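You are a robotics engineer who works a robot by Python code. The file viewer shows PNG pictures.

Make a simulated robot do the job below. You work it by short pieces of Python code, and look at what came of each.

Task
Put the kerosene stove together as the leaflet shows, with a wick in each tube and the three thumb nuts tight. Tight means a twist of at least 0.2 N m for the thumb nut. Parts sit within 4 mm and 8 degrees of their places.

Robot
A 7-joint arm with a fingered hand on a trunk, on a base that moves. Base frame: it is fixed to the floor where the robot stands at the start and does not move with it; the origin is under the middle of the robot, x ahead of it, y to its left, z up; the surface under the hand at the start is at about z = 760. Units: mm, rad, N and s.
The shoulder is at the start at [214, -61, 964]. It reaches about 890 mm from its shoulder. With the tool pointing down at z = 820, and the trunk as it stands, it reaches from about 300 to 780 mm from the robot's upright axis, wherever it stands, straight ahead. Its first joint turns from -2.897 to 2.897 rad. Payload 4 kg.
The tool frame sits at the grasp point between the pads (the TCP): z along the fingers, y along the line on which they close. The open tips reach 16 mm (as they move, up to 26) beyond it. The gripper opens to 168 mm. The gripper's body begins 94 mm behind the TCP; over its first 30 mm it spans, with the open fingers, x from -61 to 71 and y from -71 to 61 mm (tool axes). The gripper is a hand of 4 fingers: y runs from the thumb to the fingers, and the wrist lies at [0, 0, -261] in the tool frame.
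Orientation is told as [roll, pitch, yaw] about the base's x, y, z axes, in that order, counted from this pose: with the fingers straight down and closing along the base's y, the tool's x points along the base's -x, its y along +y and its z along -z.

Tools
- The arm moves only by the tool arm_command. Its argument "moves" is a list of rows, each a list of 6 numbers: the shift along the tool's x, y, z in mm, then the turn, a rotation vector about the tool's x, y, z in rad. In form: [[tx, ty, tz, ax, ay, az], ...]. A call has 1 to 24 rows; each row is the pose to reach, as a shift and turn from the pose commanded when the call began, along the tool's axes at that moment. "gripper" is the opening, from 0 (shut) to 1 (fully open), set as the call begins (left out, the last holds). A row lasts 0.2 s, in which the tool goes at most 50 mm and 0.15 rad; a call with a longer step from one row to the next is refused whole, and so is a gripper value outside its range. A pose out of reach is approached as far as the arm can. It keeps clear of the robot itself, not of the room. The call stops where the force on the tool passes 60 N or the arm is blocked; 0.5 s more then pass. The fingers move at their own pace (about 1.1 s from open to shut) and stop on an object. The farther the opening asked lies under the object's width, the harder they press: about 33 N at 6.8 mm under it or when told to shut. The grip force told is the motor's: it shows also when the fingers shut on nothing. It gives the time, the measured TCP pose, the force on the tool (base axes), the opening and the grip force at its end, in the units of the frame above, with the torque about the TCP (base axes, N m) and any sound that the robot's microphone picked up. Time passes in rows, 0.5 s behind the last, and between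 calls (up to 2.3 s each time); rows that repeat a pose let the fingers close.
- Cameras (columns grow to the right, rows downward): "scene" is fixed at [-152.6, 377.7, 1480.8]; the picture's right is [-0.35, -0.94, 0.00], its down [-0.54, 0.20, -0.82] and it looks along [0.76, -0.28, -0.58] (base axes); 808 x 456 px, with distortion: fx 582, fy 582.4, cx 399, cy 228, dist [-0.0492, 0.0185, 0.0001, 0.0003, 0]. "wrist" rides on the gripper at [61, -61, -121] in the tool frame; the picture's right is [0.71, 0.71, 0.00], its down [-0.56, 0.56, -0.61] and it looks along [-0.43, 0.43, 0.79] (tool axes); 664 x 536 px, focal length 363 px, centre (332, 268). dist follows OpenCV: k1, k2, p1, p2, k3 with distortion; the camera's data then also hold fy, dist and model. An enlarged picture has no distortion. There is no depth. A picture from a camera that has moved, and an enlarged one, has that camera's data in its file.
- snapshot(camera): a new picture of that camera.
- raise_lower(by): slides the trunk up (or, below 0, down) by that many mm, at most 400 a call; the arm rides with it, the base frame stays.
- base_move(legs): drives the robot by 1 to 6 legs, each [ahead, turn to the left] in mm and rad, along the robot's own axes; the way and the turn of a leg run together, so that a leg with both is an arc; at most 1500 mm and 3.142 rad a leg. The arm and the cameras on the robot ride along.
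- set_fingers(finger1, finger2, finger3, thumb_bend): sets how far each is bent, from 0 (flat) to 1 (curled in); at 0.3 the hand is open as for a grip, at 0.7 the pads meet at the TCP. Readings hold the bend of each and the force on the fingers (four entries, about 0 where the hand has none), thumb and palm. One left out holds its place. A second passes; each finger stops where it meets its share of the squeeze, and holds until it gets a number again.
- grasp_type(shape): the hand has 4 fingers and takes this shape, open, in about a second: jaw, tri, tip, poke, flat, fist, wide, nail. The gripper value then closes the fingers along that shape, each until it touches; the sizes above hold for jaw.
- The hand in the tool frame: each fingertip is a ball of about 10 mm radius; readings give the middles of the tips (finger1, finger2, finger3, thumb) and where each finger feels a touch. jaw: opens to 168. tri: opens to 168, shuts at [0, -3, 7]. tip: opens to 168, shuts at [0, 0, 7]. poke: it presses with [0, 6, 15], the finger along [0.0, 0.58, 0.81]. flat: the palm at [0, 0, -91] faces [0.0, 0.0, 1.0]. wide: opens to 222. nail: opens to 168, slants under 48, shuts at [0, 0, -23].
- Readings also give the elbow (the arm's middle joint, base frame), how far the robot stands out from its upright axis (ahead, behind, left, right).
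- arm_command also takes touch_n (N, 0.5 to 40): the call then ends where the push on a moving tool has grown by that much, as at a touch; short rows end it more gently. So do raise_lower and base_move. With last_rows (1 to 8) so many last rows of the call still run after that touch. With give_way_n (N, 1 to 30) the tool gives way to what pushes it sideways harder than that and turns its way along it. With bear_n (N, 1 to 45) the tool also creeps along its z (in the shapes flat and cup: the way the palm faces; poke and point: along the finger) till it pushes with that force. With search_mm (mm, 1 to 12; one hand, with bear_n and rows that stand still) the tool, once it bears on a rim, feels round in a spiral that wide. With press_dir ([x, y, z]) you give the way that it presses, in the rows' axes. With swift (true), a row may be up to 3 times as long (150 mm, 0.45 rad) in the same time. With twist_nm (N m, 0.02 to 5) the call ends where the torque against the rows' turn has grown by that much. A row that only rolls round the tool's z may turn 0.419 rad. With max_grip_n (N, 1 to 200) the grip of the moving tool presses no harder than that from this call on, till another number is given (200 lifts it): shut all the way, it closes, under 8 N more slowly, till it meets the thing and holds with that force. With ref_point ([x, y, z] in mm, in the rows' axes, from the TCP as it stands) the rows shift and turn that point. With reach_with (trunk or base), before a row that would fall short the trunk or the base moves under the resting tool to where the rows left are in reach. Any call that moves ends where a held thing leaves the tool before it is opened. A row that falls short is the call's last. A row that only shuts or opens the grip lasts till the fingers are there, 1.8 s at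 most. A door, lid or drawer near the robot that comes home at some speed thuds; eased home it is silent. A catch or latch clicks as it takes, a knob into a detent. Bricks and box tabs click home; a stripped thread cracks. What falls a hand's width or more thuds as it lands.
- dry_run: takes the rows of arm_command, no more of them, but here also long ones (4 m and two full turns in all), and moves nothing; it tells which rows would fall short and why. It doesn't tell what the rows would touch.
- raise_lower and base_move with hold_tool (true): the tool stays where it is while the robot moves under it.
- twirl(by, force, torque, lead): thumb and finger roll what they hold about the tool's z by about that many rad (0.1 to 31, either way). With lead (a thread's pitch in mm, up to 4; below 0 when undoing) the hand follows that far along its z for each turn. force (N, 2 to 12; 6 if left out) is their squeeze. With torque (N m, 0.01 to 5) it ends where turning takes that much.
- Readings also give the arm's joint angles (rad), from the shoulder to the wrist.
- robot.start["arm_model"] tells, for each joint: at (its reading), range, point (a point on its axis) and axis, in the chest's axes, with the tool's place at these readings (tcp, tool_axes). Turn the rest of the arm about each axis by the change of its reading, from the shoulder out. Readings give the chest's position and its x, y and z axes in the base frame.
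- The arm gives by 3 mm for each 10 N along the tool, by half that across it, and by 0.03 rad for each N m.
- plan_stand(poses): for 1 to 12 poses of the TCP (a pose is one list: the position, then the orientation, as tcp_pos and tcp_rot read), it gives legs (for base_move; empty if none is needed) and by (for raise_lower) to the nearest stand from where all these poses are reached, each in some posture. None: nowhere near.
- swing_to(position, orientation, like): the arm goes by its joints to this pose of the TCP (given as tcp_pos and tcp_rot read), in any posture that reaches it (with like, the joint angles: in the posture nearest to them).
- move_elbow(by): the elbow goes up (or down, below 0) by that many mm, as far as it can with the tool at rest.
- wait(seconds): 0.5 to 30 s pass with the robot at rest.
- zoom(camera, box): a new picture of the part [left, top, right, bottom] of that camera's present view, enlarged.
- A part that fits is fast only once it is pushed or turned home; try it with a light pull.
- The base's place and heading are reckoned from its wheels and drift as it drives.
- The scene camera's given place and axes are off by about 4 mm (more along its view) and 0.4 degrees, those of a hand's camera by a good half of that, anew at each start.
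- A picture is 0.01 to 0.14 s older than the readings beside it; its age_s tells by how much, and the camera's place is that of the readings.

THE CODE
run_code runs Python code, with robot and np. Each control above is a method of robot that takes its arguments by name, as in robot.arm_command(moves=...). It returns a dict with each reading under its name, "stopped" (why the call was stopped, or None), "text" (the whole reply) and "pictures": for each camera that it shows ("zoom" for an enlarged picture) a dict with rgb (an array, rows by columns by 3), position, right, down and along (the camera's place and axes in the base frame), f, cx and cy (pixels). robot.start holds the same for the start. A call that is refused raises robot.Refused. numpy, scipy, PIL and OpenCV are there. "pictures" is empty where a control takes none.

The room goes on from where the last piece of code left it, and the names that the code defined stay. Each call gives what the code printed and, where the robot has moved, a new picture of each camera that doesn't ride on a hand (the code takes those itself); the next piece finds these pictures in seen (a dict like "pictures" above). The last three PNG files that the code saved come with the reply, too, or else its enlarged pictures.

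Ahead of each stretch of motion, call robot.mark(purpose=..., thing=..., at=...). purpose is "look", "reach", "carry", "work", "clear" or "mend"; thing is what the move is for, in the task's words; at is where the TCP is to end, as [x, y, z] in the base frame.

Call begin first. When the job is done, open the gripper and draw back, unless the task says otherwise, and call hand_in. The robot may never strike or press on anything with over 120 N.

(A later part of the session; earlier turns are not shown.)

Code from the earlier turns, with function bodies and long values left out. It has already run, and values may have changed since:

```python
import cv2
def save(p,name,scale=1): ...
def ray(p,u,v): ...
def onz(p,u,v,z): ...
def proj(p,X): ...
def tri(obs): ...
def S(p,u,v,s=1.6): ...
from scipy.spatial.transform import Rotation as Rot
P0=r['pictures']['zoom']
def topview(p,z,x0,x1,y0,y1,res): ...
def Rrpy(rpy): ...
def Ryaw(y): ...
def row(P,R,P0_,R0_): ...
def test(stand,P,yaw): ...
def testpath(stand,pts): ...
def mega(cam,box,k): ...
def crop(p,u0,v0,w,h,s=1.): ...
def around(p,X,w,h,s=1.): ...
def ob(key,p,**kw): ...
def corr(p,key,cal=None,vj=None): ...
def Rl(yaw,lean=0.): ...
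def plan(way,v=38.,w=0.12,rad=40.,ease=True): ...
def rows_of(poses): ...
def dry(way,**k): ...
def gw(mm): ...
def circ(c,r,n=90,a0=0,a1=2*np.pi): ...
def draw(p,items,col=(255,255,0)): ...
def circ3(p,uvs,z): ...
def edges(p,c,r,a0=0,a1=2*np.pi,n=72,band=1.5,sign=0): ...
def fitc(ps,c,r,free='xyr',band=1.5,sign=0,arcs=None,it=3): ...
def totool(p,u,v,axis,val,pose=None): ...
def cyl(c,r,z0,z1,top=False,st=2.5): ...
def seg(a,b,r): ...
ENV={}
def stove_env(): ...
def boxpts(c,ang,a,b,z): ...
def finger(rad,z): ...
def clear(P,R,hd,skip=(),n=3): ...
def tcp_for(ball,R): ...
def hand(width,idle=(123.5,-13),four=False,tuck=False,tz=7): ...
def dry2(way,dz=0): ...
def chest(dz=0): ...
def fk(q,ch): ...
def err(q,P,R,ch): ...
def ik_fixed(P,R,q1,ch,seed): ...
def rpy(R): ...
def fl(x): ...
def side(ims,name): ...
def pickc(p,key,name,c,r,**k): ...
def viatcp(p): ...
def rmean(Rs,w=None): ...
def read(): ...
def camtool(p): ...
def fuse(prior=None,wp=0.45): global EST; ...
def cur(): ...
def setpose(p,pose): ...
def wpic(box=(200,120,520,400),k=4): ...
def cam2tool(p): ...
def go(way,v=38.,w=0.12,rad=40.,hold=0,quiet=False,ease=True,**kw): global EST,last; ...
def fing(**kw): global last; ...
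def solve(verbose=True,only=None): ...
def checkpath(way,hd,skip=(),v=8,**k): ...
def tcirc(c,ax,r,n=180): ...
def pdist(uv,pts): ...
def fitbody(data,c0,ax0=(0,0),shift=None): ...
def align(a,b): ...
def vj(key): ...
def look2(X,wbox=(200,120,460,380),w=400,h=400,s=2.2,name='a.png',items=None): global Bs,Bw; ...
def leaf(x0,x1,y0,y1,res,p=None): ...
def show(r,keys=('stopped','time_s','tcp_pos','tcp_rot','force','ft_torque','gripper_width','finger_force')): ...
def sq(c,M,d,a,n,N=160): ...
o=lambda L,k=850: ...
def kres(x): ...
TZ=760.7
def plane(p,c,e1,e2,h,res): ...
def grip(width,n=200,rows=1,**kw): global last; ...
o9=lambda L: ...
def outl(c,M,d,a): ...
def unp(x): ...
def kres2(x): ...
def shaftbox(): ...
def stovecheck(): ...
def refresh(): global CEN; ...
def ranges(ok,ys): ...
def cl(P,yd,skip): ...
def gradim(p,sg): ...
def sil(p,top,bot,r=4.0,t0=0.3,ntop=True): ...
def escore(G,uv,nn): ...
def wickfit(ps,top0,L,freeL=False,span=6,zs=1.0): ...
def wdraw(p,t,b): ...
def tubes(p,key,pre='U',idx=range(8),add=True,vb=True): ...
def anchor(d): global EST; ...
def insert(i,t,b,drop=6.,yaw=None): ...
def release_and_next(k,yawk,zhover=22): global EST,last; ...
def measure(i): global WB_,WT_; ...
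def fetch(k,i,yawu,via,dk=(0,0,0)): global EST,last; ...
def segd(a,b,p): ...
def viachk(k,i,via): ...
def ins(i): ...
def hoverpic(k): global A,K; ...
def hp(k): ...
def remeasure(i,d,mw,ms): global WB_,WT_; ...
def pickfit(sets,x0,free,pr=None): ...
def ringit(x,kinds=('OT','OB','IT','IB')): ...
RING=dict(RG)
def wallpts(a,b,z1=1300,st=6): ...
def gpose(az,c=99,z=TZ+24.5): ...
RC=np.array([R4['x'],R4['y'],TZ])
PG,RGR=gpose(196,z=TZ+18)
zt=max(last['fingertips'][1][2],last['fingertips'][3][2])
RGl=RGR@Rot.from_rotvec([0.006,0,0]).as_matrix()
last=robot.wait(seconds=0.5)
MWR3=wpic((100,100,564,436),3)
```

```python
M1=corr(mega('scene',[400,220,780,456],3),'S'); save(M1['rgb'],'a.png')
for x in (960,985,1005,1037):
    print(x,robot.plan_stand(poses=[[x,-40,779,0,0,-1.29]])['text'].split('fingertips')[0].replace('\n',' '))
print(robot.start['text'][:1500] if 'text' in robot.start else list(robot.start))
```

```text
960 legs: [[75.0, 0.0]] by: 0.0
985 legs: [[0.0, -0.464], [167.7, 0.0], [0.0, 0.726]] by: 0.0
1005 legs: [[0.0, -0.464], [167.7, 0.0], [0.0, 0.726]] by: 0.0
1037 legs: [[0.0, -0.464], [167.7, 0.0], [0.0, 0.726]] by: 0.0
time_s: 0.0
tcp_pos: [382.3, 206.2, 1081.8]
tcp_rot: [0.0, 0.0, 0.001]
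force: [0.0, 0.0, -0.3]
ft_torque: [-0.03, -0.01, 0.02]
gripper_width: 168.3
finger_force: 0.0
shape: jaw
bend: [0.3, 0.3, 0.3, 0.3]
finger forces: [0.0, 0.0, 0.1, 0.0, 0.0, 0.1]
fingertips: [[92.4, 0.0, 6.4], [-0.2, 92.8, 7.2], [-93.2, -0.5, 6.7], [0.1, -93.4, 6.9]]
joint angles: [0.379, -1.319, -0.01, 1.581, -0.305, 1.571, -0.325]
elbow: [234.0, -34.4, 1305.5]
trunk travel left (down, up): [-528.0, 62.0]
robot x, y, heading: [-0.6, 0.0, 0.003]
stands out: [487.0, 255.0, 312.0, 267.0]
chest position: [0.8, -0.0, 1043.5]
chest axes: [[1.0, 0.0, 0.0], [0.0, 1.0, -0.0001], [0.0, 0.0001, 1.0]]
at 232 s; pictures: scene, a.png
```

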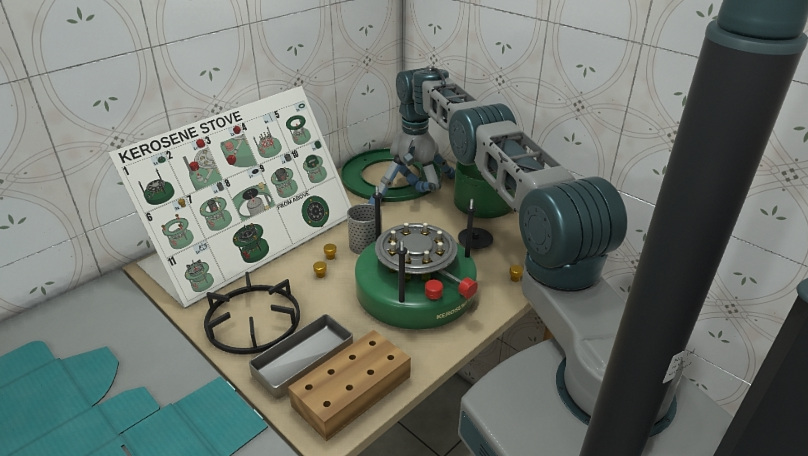

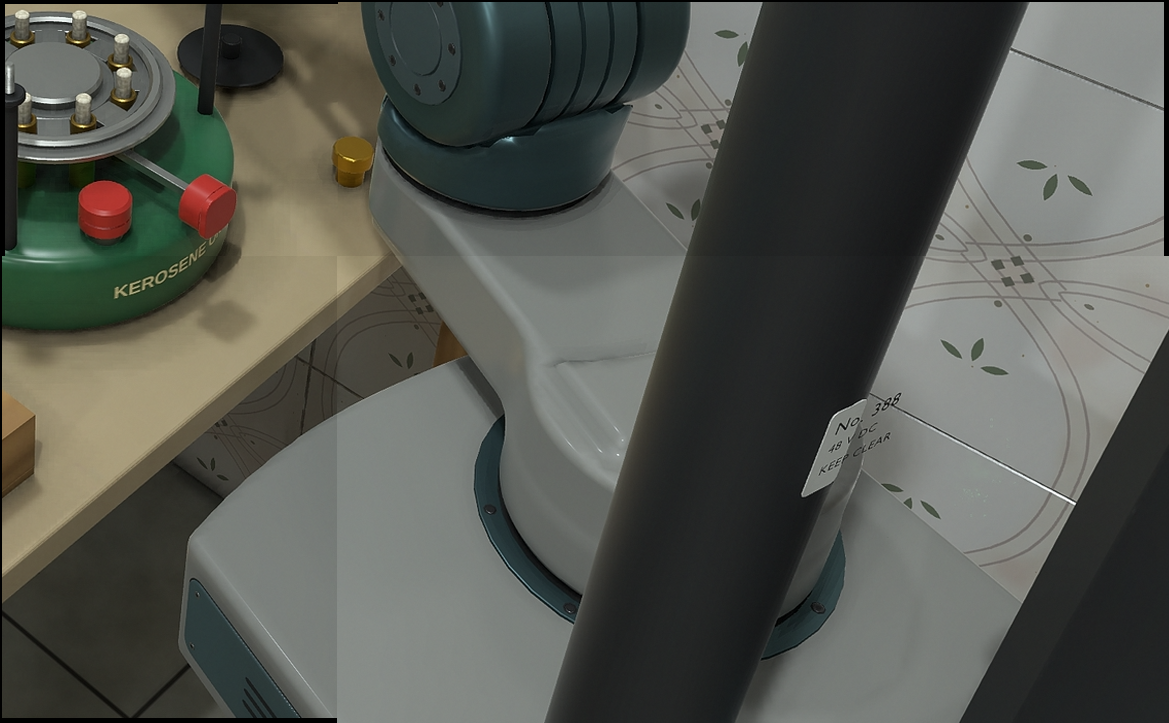

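```python
last=robot.wait(seconds=0.5); print(last['text'].split('elbow')[0])
ch=np.array(last['chest position']); ax=np.array(last['chest axes']); J1=ch+60*ax[0]; print(J1,last['trunk travel left (down, up)'])
for z in (660,680,700,720,740):
    print(z,circ3(M1,[(474,480),(485,545),(520,590),(565,618),(800,650),(835,615),(845,570),(497,420)],z))
save(cv2.resize(P0['rgb'],None,fx=1.6,fy=1.6) if P0['rgb'].shape[1]<900 else cv2.resize(P0['rgb'],None,fx=1300/P0['rgb'].shape[1],fy=1300/P0['rgb'].shape[1],interpolation=cv2.INTER_AREA),'a.png')
save(cv2.resize(robot.start['pictures']['scene']['rgb'],None,fx=1.6,fy=1.6,interpolation=cv2.INTER_CUBIC),'b.png')
```

```text
time_s: 234.5
tcp_pos: [943.9, -61.7, 763.3]
tcp_rot: [0.002, 0.005, -1.29]
force: [0.5, 0.0, 8.3]
mean force: [-0.21, -0.38, 8.07]
ft_torque: [-0.05, -0.03, 0.0]
gripper_width: 7.8
finger_force: 14.0
shape: nail
bend: [0.13, 0.84, 0.13, 0.46]
finger forces: [4.0, 0.0, 4.4, 0.0, 0.1, 0.0]
fingertips: [[113.4, -0.3, -4.0], [0.1, -2.1, -30.4], [-115.0, -0.3, -5.1], [-0.3, -22.5, -25.2]]
touch: [[114.1, 0.3, 4.0], -, [-115.3, 0.5, 1.4], -]
joint angles: [0.182, -0.07, 1.375, 0.375, -0.033, 1.391, -0.218]

[ 225.6   -76.25 1024.44] [-508.0, 82.0]
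660 (array([ 345.52, -216.86,  660.  ]), 104.67, 3.29)
680 (array([ 333.16, -202.41,  680.  ]), 102.11, 3.21)
700 (array([ 320.79, -187.96,  700.  ]), 99.56, 3.13)
720 (array([ 308.42, -173.52,  720.  ]), 97.01, 3.05)
740 (array([ 296.05, -159.07,  740.  ]), 94.45, 2.97)
at 235 s; pictures: scene, a.png, b.png
```

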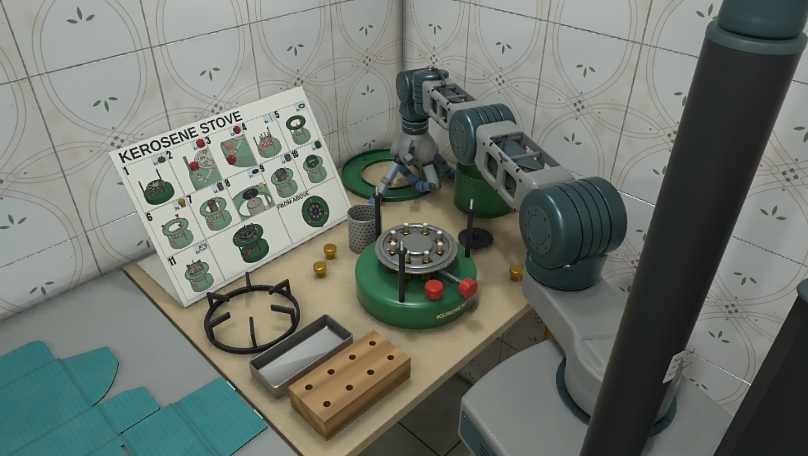

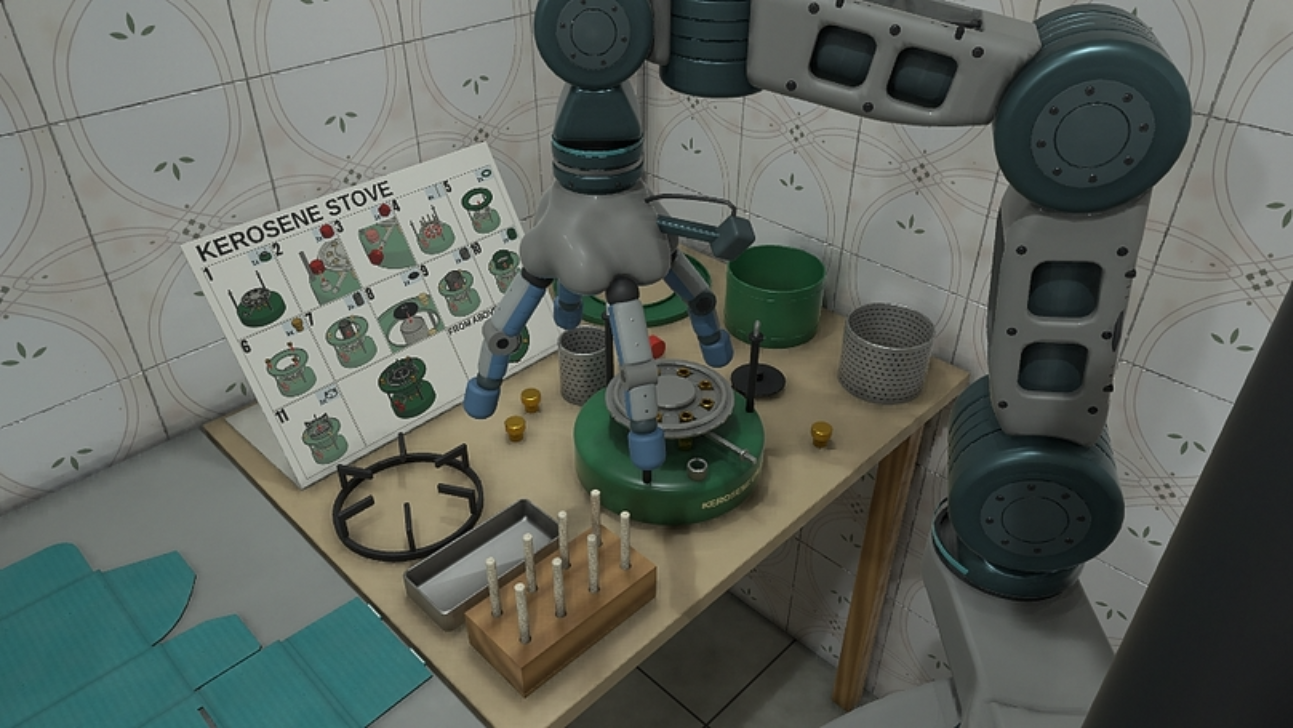

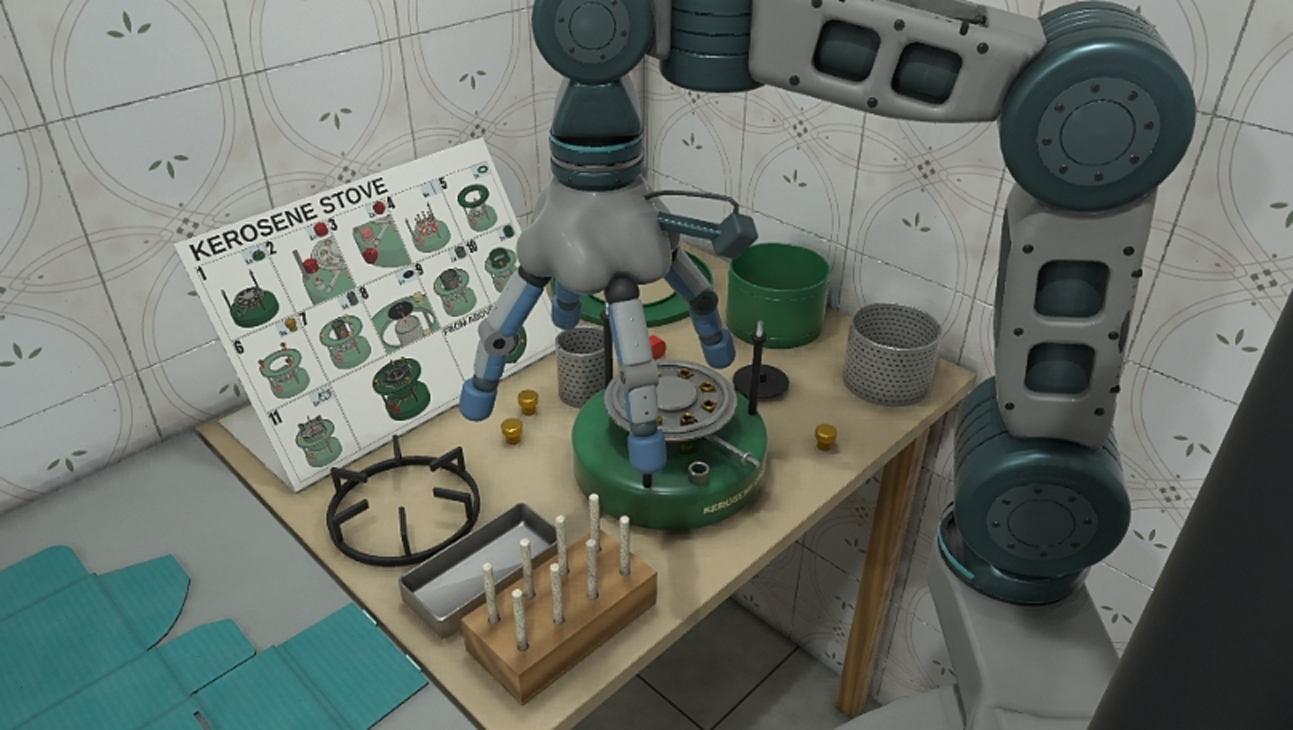

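```python
ex_,ey_=ax[0],ax[1]
for uv in [(190,538),(225,500),(290,442),(340,412),(400,382),(467,357),(330,715),(870,472),(1020,600)]:
    X=onz(M1,*uv,850); print(uv,X.round(0),'robot axes',((X-ch)@ex_).round(0),((X-ch)@ey_).round(0),'to table edge',((np.array([385,58])-X[:2])@[.897,.441]).round(0))
X=onz(M1,190,545,848)
for z in (800,780,760,740): print(z,proj(M1,[X[0],X[1],z]))
for uv in [(372,205),(400,258),(500,405),(378,150)]:
    o,d=ray(M1,*uv); print(uv,[np.round(o+d*(z-o[2])/d[2]) for z in (860,900,940)])
q=np.array(last['joint angles']); print(fk(q,chest() if callable(chest) else chest)[3].round(0))
```

```text
(190, 538) [287. 123. 850.] robot axes 149.0 189.0 to table edge 59.0
(225, 500) [301.  99. 850.] robot axes 159.0 163.0 to table edge 57.0
(290, 442) [322.  55. 850.] robot axes 173.0 117.0 to table edge 58.0
(340, 412) [330.  24. 850.] robot axes 178.0 84.0 to table edge 64.0
(400, 382) [338. -13. 850.] robot axes 180.0 46.0 to table edge 74.0
(467, 357) [341. -53. 850.] robot axes 177.0 6.0 to table edge 89.0
(330, 715) [188. 107. 850.] robot axes 48.0 187.0 to table edge 155.0
(870, 472) [ 215. -189.  850.] robot axes 33.0 -110.0 to table edge 262.0
(1020, 600) [ 136. -198.  850.] robot axes -46.0 -108.0 to table edge 336.0
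800 [183.41 613.02]
780 [180.8 640. ]
760 [178.26 666.25]
740 [175.78 691.77]
(372, 205) [array([449., -60., 860.]), array([409., -32., 900.]), array([370.,  -4., 940.])]
(400, 258) [array([407., -53., 860.]), array([370., -25., 900.]), array([333.,   3., 940.])]
(500, 405) [array([301., -44., 860.]), array([271., -17., 900.]), array([241.,  10., 940.])]
(378, 150) [array([489., -87., 860.]), array([447., -57., 900.]), array([405., -27., 940.])]
[[ 226.  -76.  865.]
 [ 392.  -83.  945.]
 [ 391.  -83. 1025.]
 [ 656.  -75. 1041.]
 [ 870.  -69. 1038.]
 [ 944.  -64. 1025.]
 [ 944.  -64.  955.]]
at 235 s; pictures: none, as the robot has not moved
```

```python
S0=corr(P0,'S'); k=P0['rgb'].shape[1]/1293
print(P0['rgb'].shape,'leg foot',onz(S0,850*k,706*k,0),onz(S0,835*k,698*k,0))
print('knob',ENV['knob'].min(0),ENV['knob'].max(0),'block',ENV['block'].min(0),ENV['block'].max(0))
M2=corr(mega('scene',[335,135,460,215],6),'S'); As=around(M2,RC+[0,0,10],740,460,1.8); save(draw(As,ringit(RING)),'b.png')
```

```text
(455, 808, 3) leg foot [ 663.9  -341.25    0.  ] [ 688.28 -323.7    -0.  ]
knob [486.25  -6.89 823.  ] [520.2   27.08 852.  ] block [351.73 147.35 810.  ] [498.12 335.07 810.  ]
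at 237 s; pictures: b.png
```

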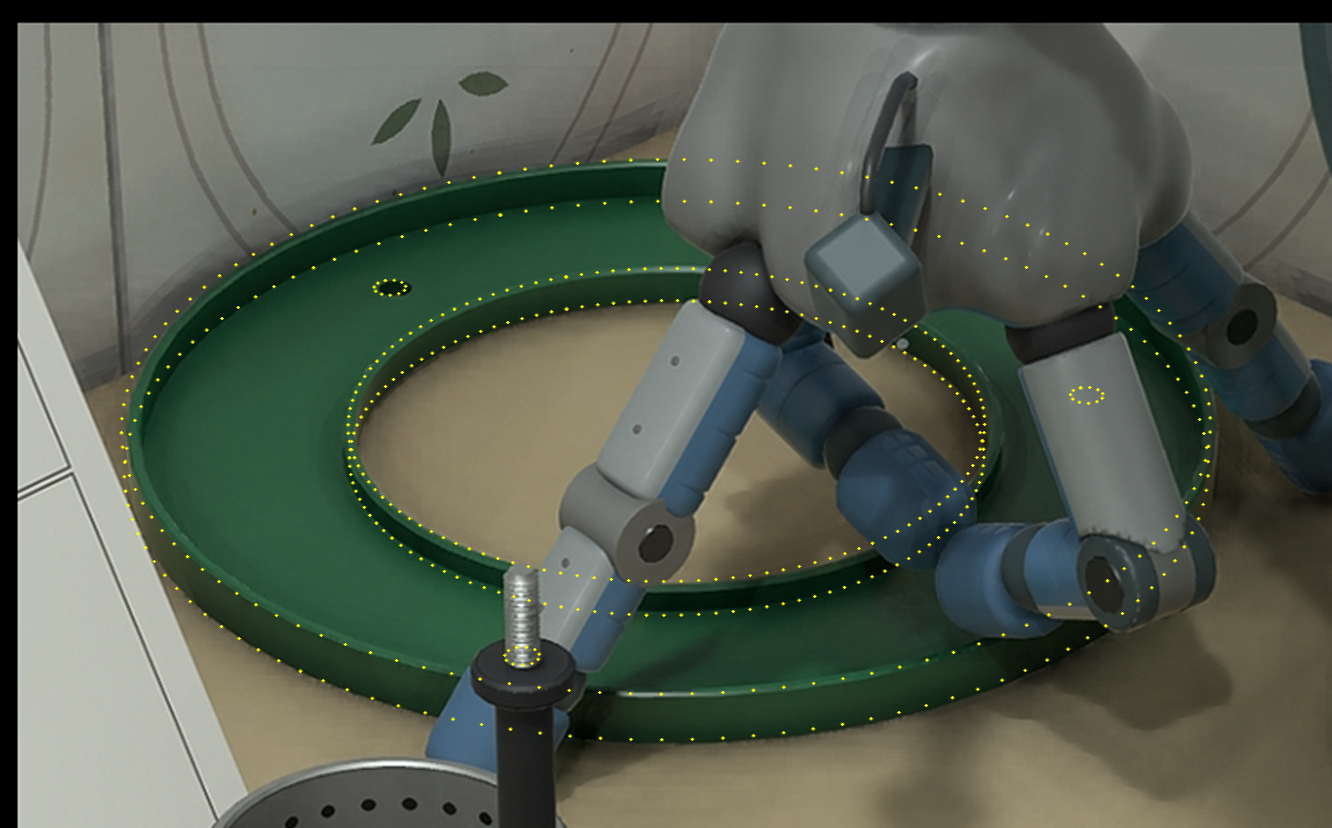

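```python
ODO=[np.eye(3),np.zeros(3)]
_read,_camtool=read,camtool
def read():
    p,r=_read(); return ODO[0]@p+ODO[1],ODO[0]@r
def camtool(p):
    a,r=_camtool(p); return ODO[0]@a+ODO[1],ODO[0]@r
fuse(); P,R=cur()
robot.mark(purpose='mend',thing='top ring',at=fl(P+[-8,0,85]))
go([(P+[-8,0,15],RGR)],v=10,gripper=gw(45))
last=robot.raise_lower(by=70); show(last); print(last['trunk travel left (down, up)'])
last=robot.grasp_type(shape='wide'); print(last['fingertips'],last['gripper_width'],last['bend'])
fuse(); print(clear(*cur(),hand(222,four=True,tz=-12)))
Mb=corr(mega('scene',[400,220,780,456],3),'S'); save(Mb['rgb'],'a.png')
```

```text
est [934.17 -61.84 773.58] [-0.002, -0.001, -1.29] stopped=None | time_s=240.6 | force=[-0.1, 0.1, 0.1] | ft_torque=[0.0, 0.01, 0.0] | gripper_width=44.8 | finger_force=0.1
stopped=None | time_s=242.2 | tcp_pos=[935.9, -61.4, 843.4] | tcp_rot=[-0.001, -0.003, -1.289] | force=[-0.3, -0.6, 0.6] | ft_torque=[-0.02, -0.02, -0.02] | gripper_width=45.2 | finger_force=0.1
[-578.0, 12.0]
[[122.4, 0.3, -11.9], [0.2, 119.5, -8.7], [-121.6, 0.6, -12.4], [0.0, -118.6, -9.4]] 219.2 [0.07, 0.1, 0.07, 0.06]
[(26.3, 'drum', 'th'), (32.6, 'leaflet', 'f1'), (45.4, 'wallR', 'f3')]
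at 243 s; pictures: scene, a.png
```

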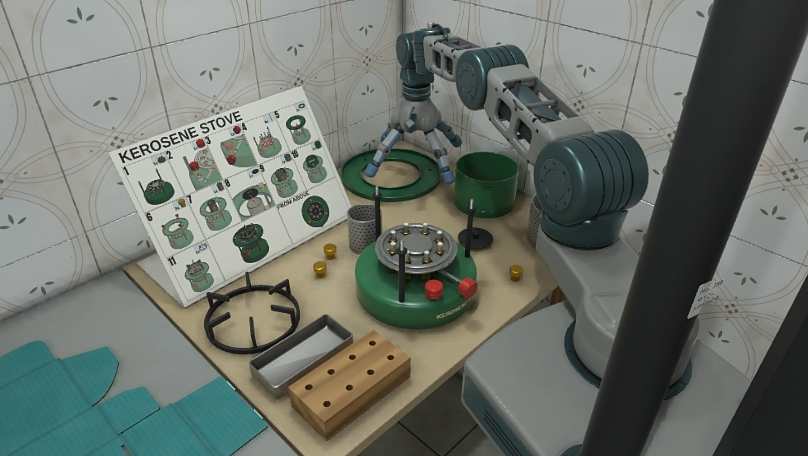

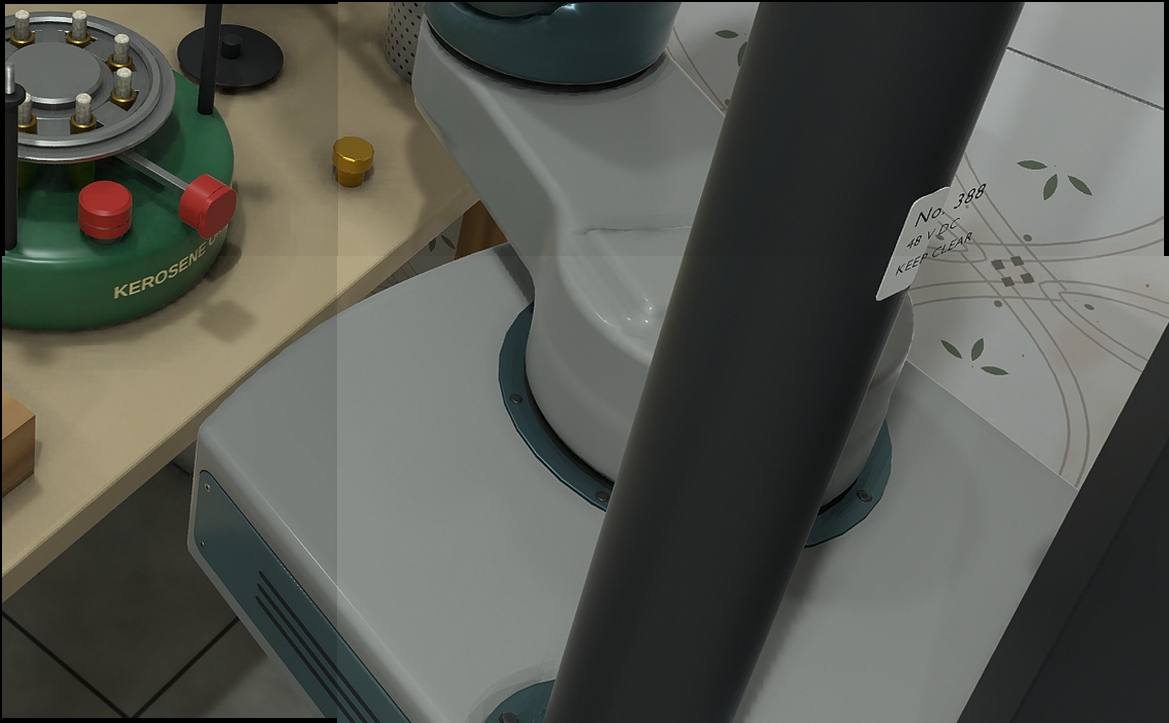

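```python
Mb2=dict(Mb); Mb2['position']=Mb['position']-[0,0,70]
T,e=tri([(M1,190,541),(Mb2,199,432)]); B,e2=tri([(M1,180,643),(Mb2,189,548)]); print('top',T+[0,0,70],e,'bottom',B+[0,0,70],e2)
if B[2]+70>830 and T[0]<330:
    last=robot.base_move(legs=[[115,0]],hold_tool=True); print(last['text'].split('shape')[0]); print(last['robot x, y, heading'],last['trunk travel left (down, up)'],last['joint angles']); fuse()
    MW4=wpic((0,0,664,536),3); qw=corr(MW4,'Wx'); Aw=crop(qw,600,200,1300,1100,1.0); save(draw(Aw,ringit(RING)),'a.png')
```

```text
top [284.62 124.5  921.32] [0.32, 0.32] bottom [296.78 117.41 829.12] [0.04, 0.04]
at 243 s; pictures: none, as the robot has not moved
```

```python
last=robot.base_move(legs=[[115,-0.06]],hold_tool=True); print(last['text'].split('shape')[0]); print(last['robot x, y, heading'],last['trunk travel left (down, up)'],last['joint angles']); fuse()
MW4=wpic((0,0,664,536),3); qw=corr(MW4,'Wx'); Aw=crop(qw,600,200,1300,1100,1.0); save(draw(Aw,ringit(RING)),'a.png')
```

```text
time_s: 246.1
tcp_pos: [933.3, -62.3, 843.0]
tcp_rot: [-0.003, -0.004, -1.293]
force: [-0.2, 0.3, -0.4]
ft_torque: [-0.01, 0.02, 0.02]
gripper_width: 221.9
finger_force: 0.1

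[277.9, -73.4, 0.077] [-578.0, 12.0] [0.522, -0.613, 0.761, 1.499, 0.005, 0.881, -0.11]
at 246 s; pictures: scene, a.png
```

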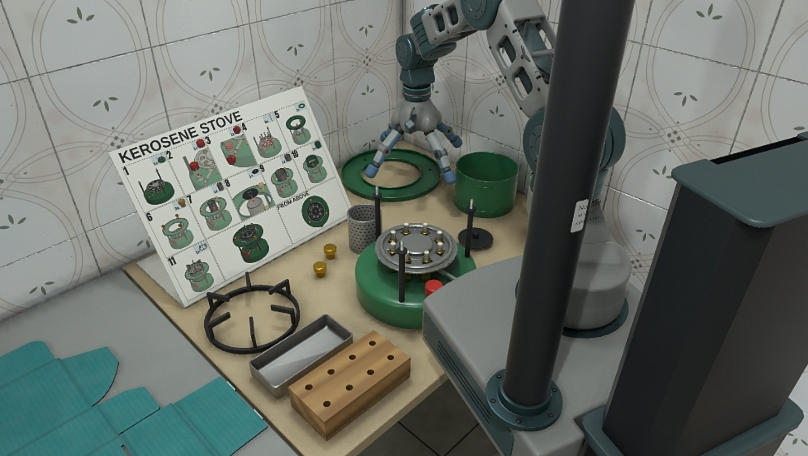

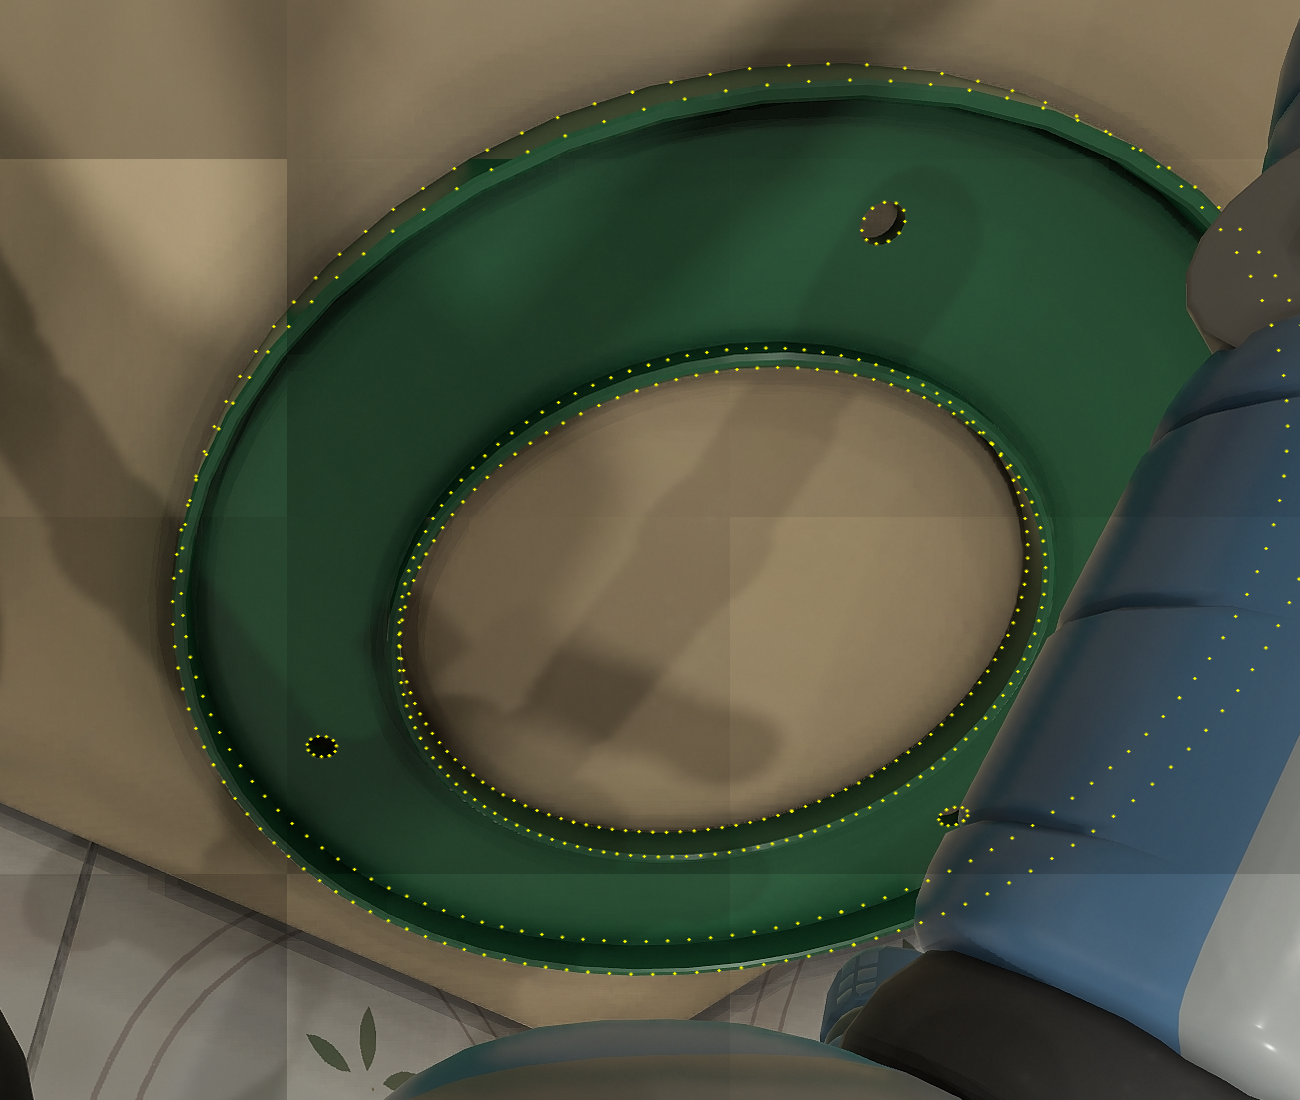

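```python
s4=[(Aw,'OB',[(835,63),(745,69),(940,72),(640,89),(480,154)]),(Aw,'OT',[(174,610),(190,720),(270,842),(450,948),(650,975),(850,945),(850,85),(1130,152)]),
(Aw,'IT',[(780,368),(650,387),(520,452),(900,388),(690,856)]),(Aw,'IB',[(660,832),(1023,560),(850,783)]),(Aw,'H1',[(883,223)]),(Aw,'H2',[(321,746)])]
R5=pickfit(s4,RING,['x','y','z','yaw']); RING.update(x=R5['x'],y=R5['y'],yaw=R5['yaw']); RC=np.array([R5['x'],R5['y'],TZ])
RW=Ryaw(np.radians(-22.5)); P,R=cur()
way=[(RC+[-12,-6,72],Ryaw(np.radians(-30))),(RC+[0,0,50],RW),(RC+[0,0,27],RW)]
checkpath(way,hand(196,four=True,tz=-1),rad=20); dry(way,rad=20)
print(dry2([(RC+[0,0,50],RW),(RC+[0,0,8],RW),(RC+[0,-5,60],RW),(RC+[-15,-15,150],RW),(RC+[-40,-20,215],RW)]))
```

```text
{'x': (1036.631, 0.149), 'y': (-35.562, 0.127), 'z': (761.003, 0.21), 'yaw': (0.391, 0.001)} rms 0.38
clearance {'drum': (11.6, 'th', [969.0, -54.0, 839.0]), 'wallB': (12.4, 'f2', [1037.0, -36.0, 796.0]), 'ring': (12.2, 'th', [1037.0, -36.0, 788.0])}
every row is in reach
every row is in reach
at 246 s; pictures: scene
```

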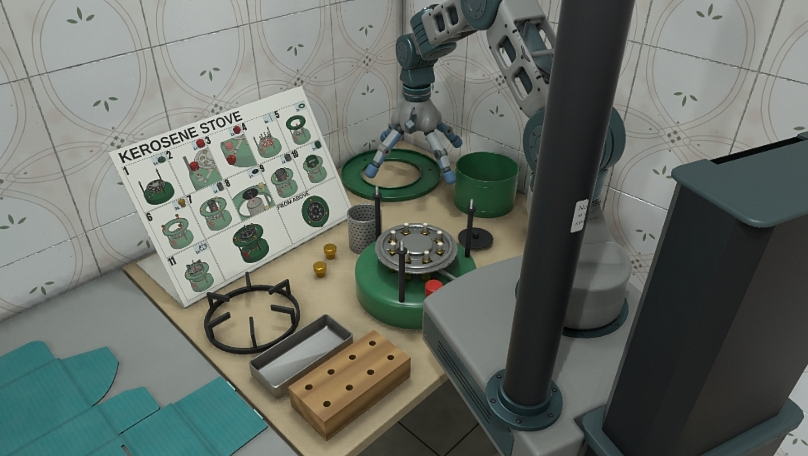

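```python
way=[(RC+[-50,-12,78],Ryaw(np.radians(-62))),(RC+[-8,-3,66],Ryaw(np.radians(-32))),(RC+[0,0,48],RW),(RC+[0,0,27],RW)]
checkpath(way,hand(196,four=True,tz=-1),rad=20)
robot.mark(purpose='reach',thing='top ring',at=fl(RC+[0,0,10]))
go(way,rad=20,gripper=196/222); print(last['fingertips'],last['trunk travel left (down, up)'],last['joint angles'])
MW4=wpic((0,0,664,536),3); qw=corr(MW4,'Wx'); save(cv2.resize(draw(qw,ringit(RING)),None,fx=.66,fy=.66,interpolation=cv2.INTER_AREA),'a.png')
M2=corr(mega('scene',[335,135,460,215],6),'S'); As=around(M2,RC+[0,0,10],740,460,1.8); save(draw(As,ringit(RING)),'b.png')
```

```text
clearance {'wallB': (10.4, 'f2', [1028.0, -38.0, 825.0]), 'ring': (12.2, 'th', [1037.0, -36.0, 788.0])}
est [1036.95  -36.74  787.65] [0.0, -0.0, -0.396] stopped=None | time_s=249.1 | force=[0.6, 0.3, -0.1] | ft_torque=[0.02, -0.01, -0.03] | gripper_width=197.3 | finger_force=0.0
[[108.1, -0.1, -2.3], [0.1, 106.8, -2.4], [-107.2, 0.6, -2.6], [0.0, -107.9, -2.2]] [-578.0, 12.0] [0.278, -0.311, 1.293, 0.695, 0.0, 1.155, -1.059]
at 249 s; pictures: scene, a.png, b.png
```

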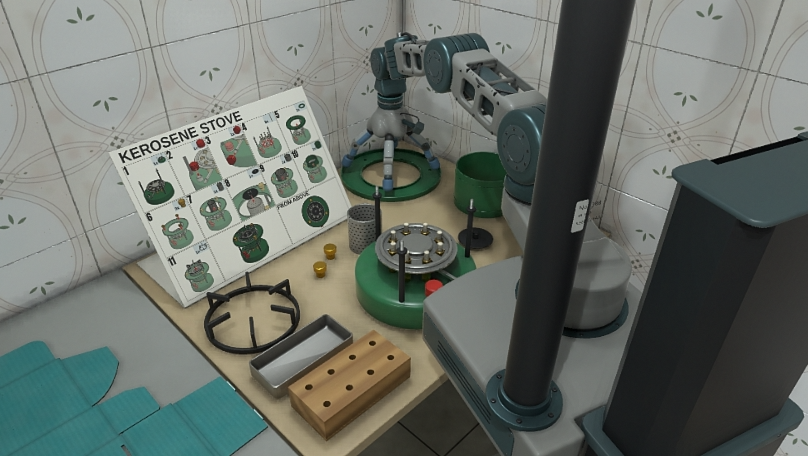

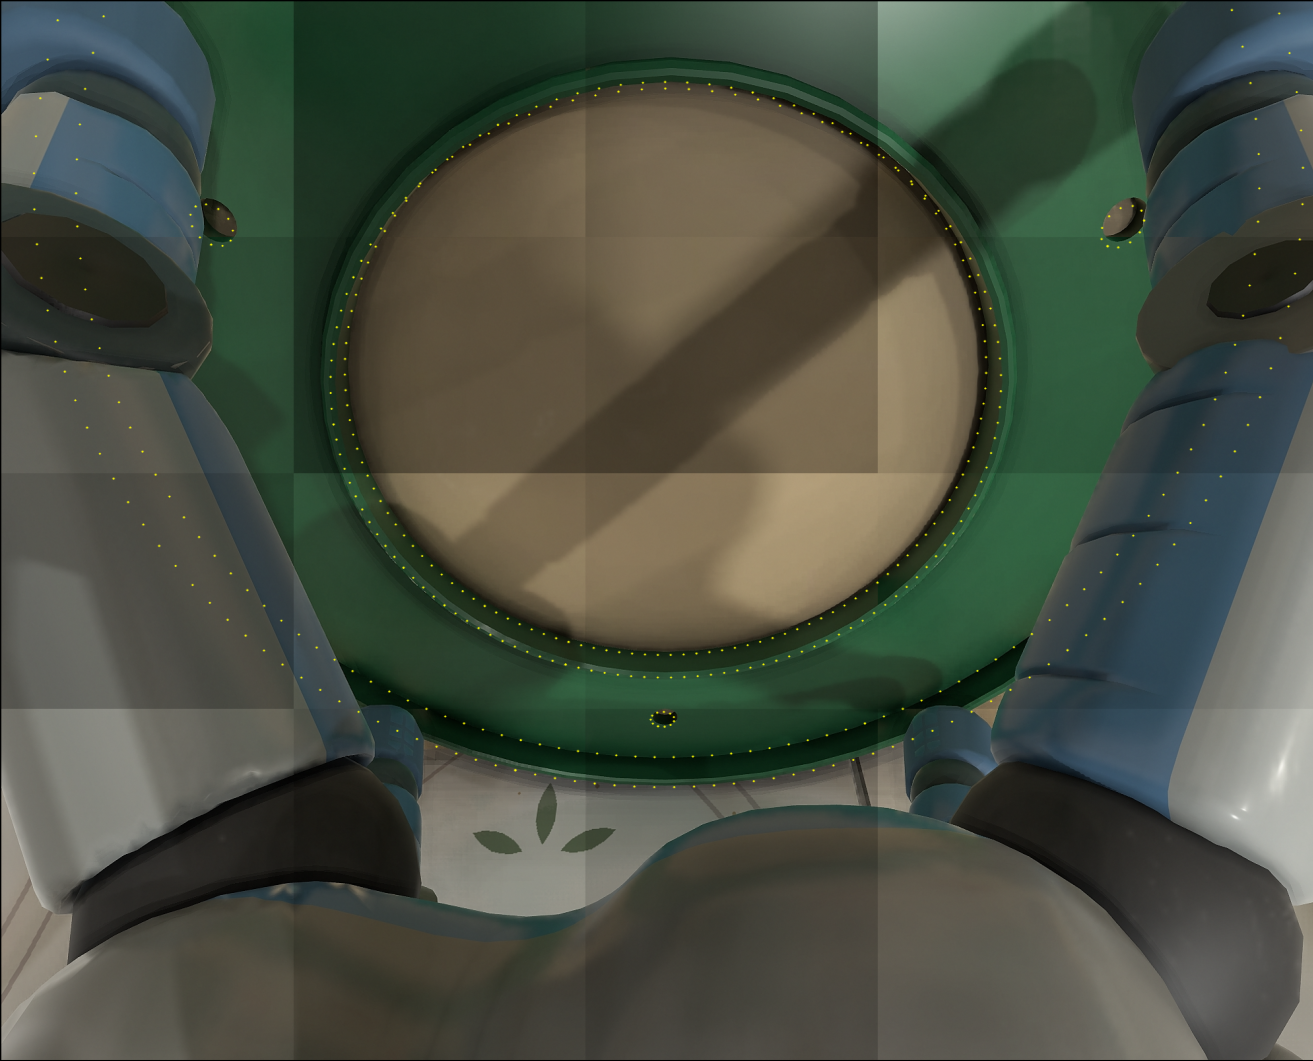

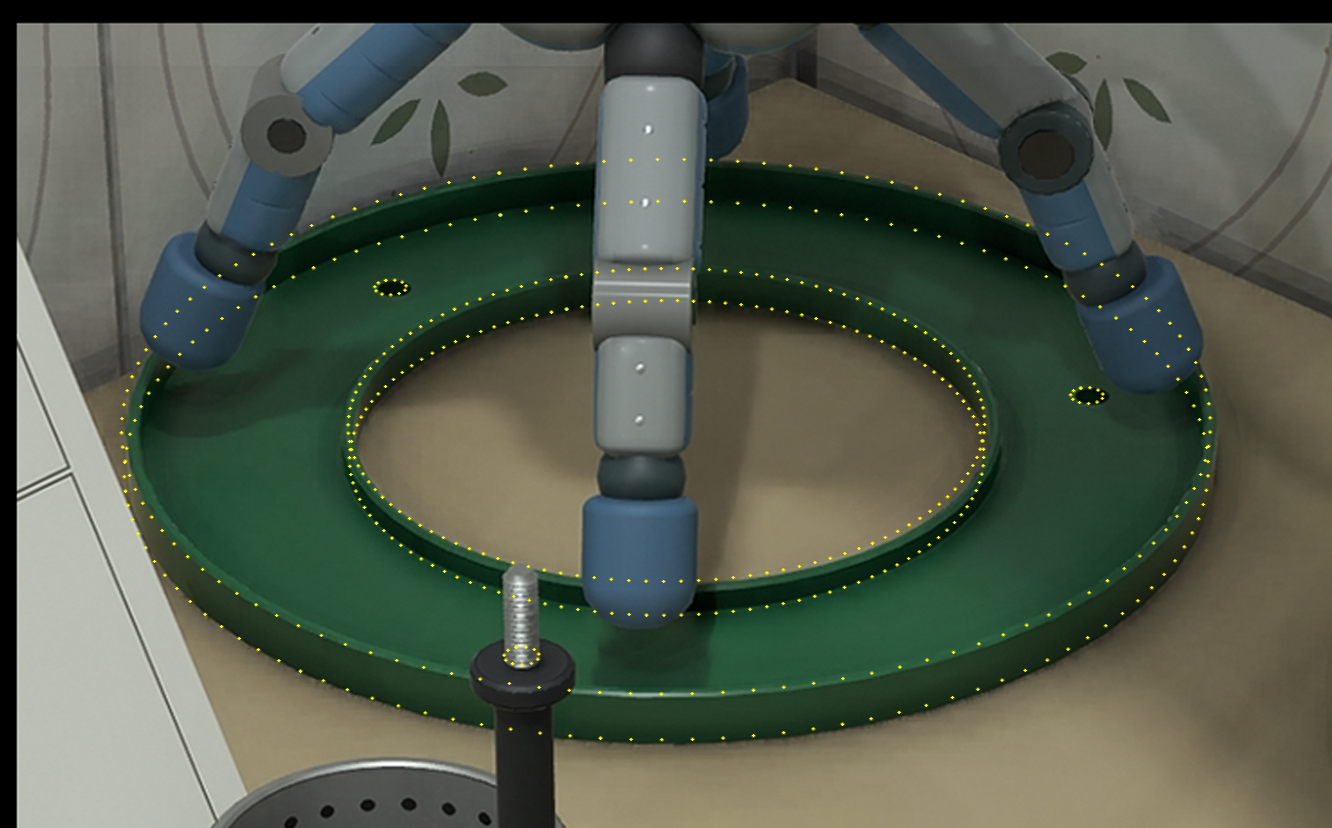

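```python
PGi=RC+[-2,-0.8,0]
go([(PGi+[0,0,16],RW),(PGi+[0,0,5],RW)],v=4.5,rad=2,ease=False,touch_n=3)
print(last['fingertips'],last.get('touch'),last['finger forces'])
```

```text
est [1033.74  -37.03  770.3 ] [0.0, 0.002, -0.388] stopped=stopped in row 5: the force on the tool changed by as much a | time_s=250.8 | force=[0.5, -0.5, 1.3] | ft_torque=[-0.02, 0.04, 0.06] | gripper_width=197.7 | finger_force=0.1
[[108.1, -0.1, -2.3], [0.1, 106.8, -2.4], [-107.7, 0.0, -2.7], [0.0, -107.9, -2.2]] [[108.5, -0.5, 7.1], [0.0, 107.5, 5.4], [-107.5, -0.1, 5.2], [0.1, -107.2, 7.2]] [0.3, 0.4, 0.3, 0.0, 0.4, 0.0]
at 251 s; pictures: scene
```

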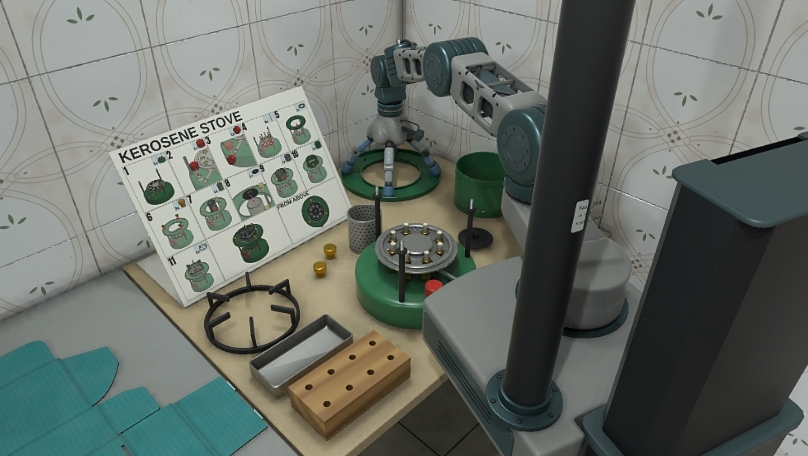

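```python
last=robot.arm_command(moves=[[0,0,2.4,0,0,0]],gripper=204/222,max_grip_n=200); print(last['gripper_width'],last['fingertips'],last.get('touch'),last['finger forces'],last['force'])
last=robot.arm_command(moves=[[0,0,0.6,0,0,0]]*2,gripper=214/222); print(last['gripper_width'],last['fingertips'],last.get('touch'),last['finger forces'],last['force'],last['finger_force'])
fuse(); print(cur()[0])
```

```text
203.9 [[111.5, 0.6, -5.2], [-0.4, 111.9, -4.3], [-111.9, 0.7, -5.8], [0.3, -112.0, -5.8]] [[119.1, -5.4, 0.8], None, None, None] [1.0, 0.0, 0.1, 0.1, 0.0, 0.0] [0.3, 0.3, 0.1]
211.6 [[113.9, -0.1, -6.5], [-0.1, 112.0, -5.3], [-112.8, -0.1, -5.1], [0.4, -113.5, -6.5]] [[123.6, 0.2, -2.3], [0.0, 120.9, -0.5], [-121.8, -0.2, -1.4], [-0.4, -123.1, -1.6]] [10.3, 9.0, 8.4, 0.0, 11.3, 0.1] [1.3, -0.1, 3.6] 0.0
[1034.    -37.44  768.76]
at 253 s; pictures: scene
```

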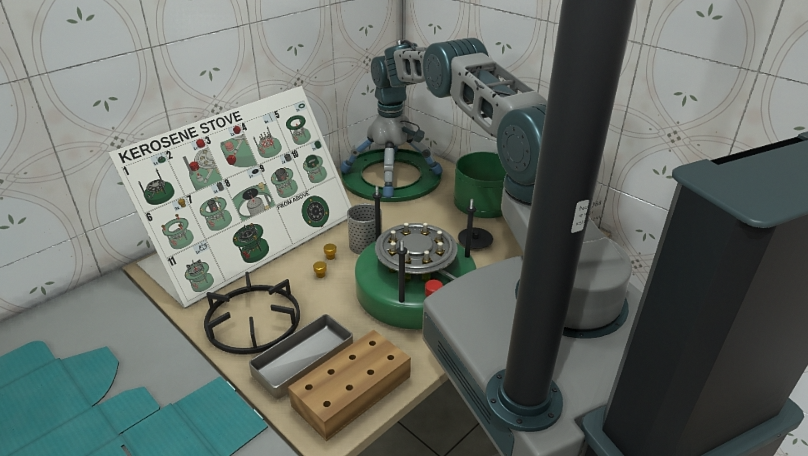

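```python
robot.mark(purpose='carry',thing='top ring',at=fl([614.4,62,950]))
P,R=cur(); go([(P+[-2,-1,14],R)],v=5,hold=3); print(last.get('mean force'),last['fingertips'],last.get('touch'),last['finger forces'])
MW4=wpic((0,0,664,536),3); qw=corr(MW4,'Wx'); Aw=crop(qw,0,0,1990,1300,.7); save(Aw['rgb'],'a.png')
M2=corr(mega('scene',[335,135,460,215],6),'S'); As=around(M2,RC+[0,0,10],740,460,1.8); save(draw(As,ringit(RING)),'b.png')
```

```text
est [1032.27  -38.5   781.52] [-0.0, 0.002, -0.387] stopped=None | time_s=254.9 | force=[0.3, -1.3, 0.3] | ft_torque=[-0.01, -0.03, -0.03] | gripper_width=214.0 | finger_force=0.0
[0.02, -0.2, -0.84] [[118.0, 0.3, -9.7], [0.0, 118.4, -8.8], [-116.8, 0.4, -9.3], [-0.8, -115.7, -7.0]] None [0.0, 0.0, 0.0, 0.0, 0.0, 0.0]
at 255 s; pictures: scene, a.png, b.png
```

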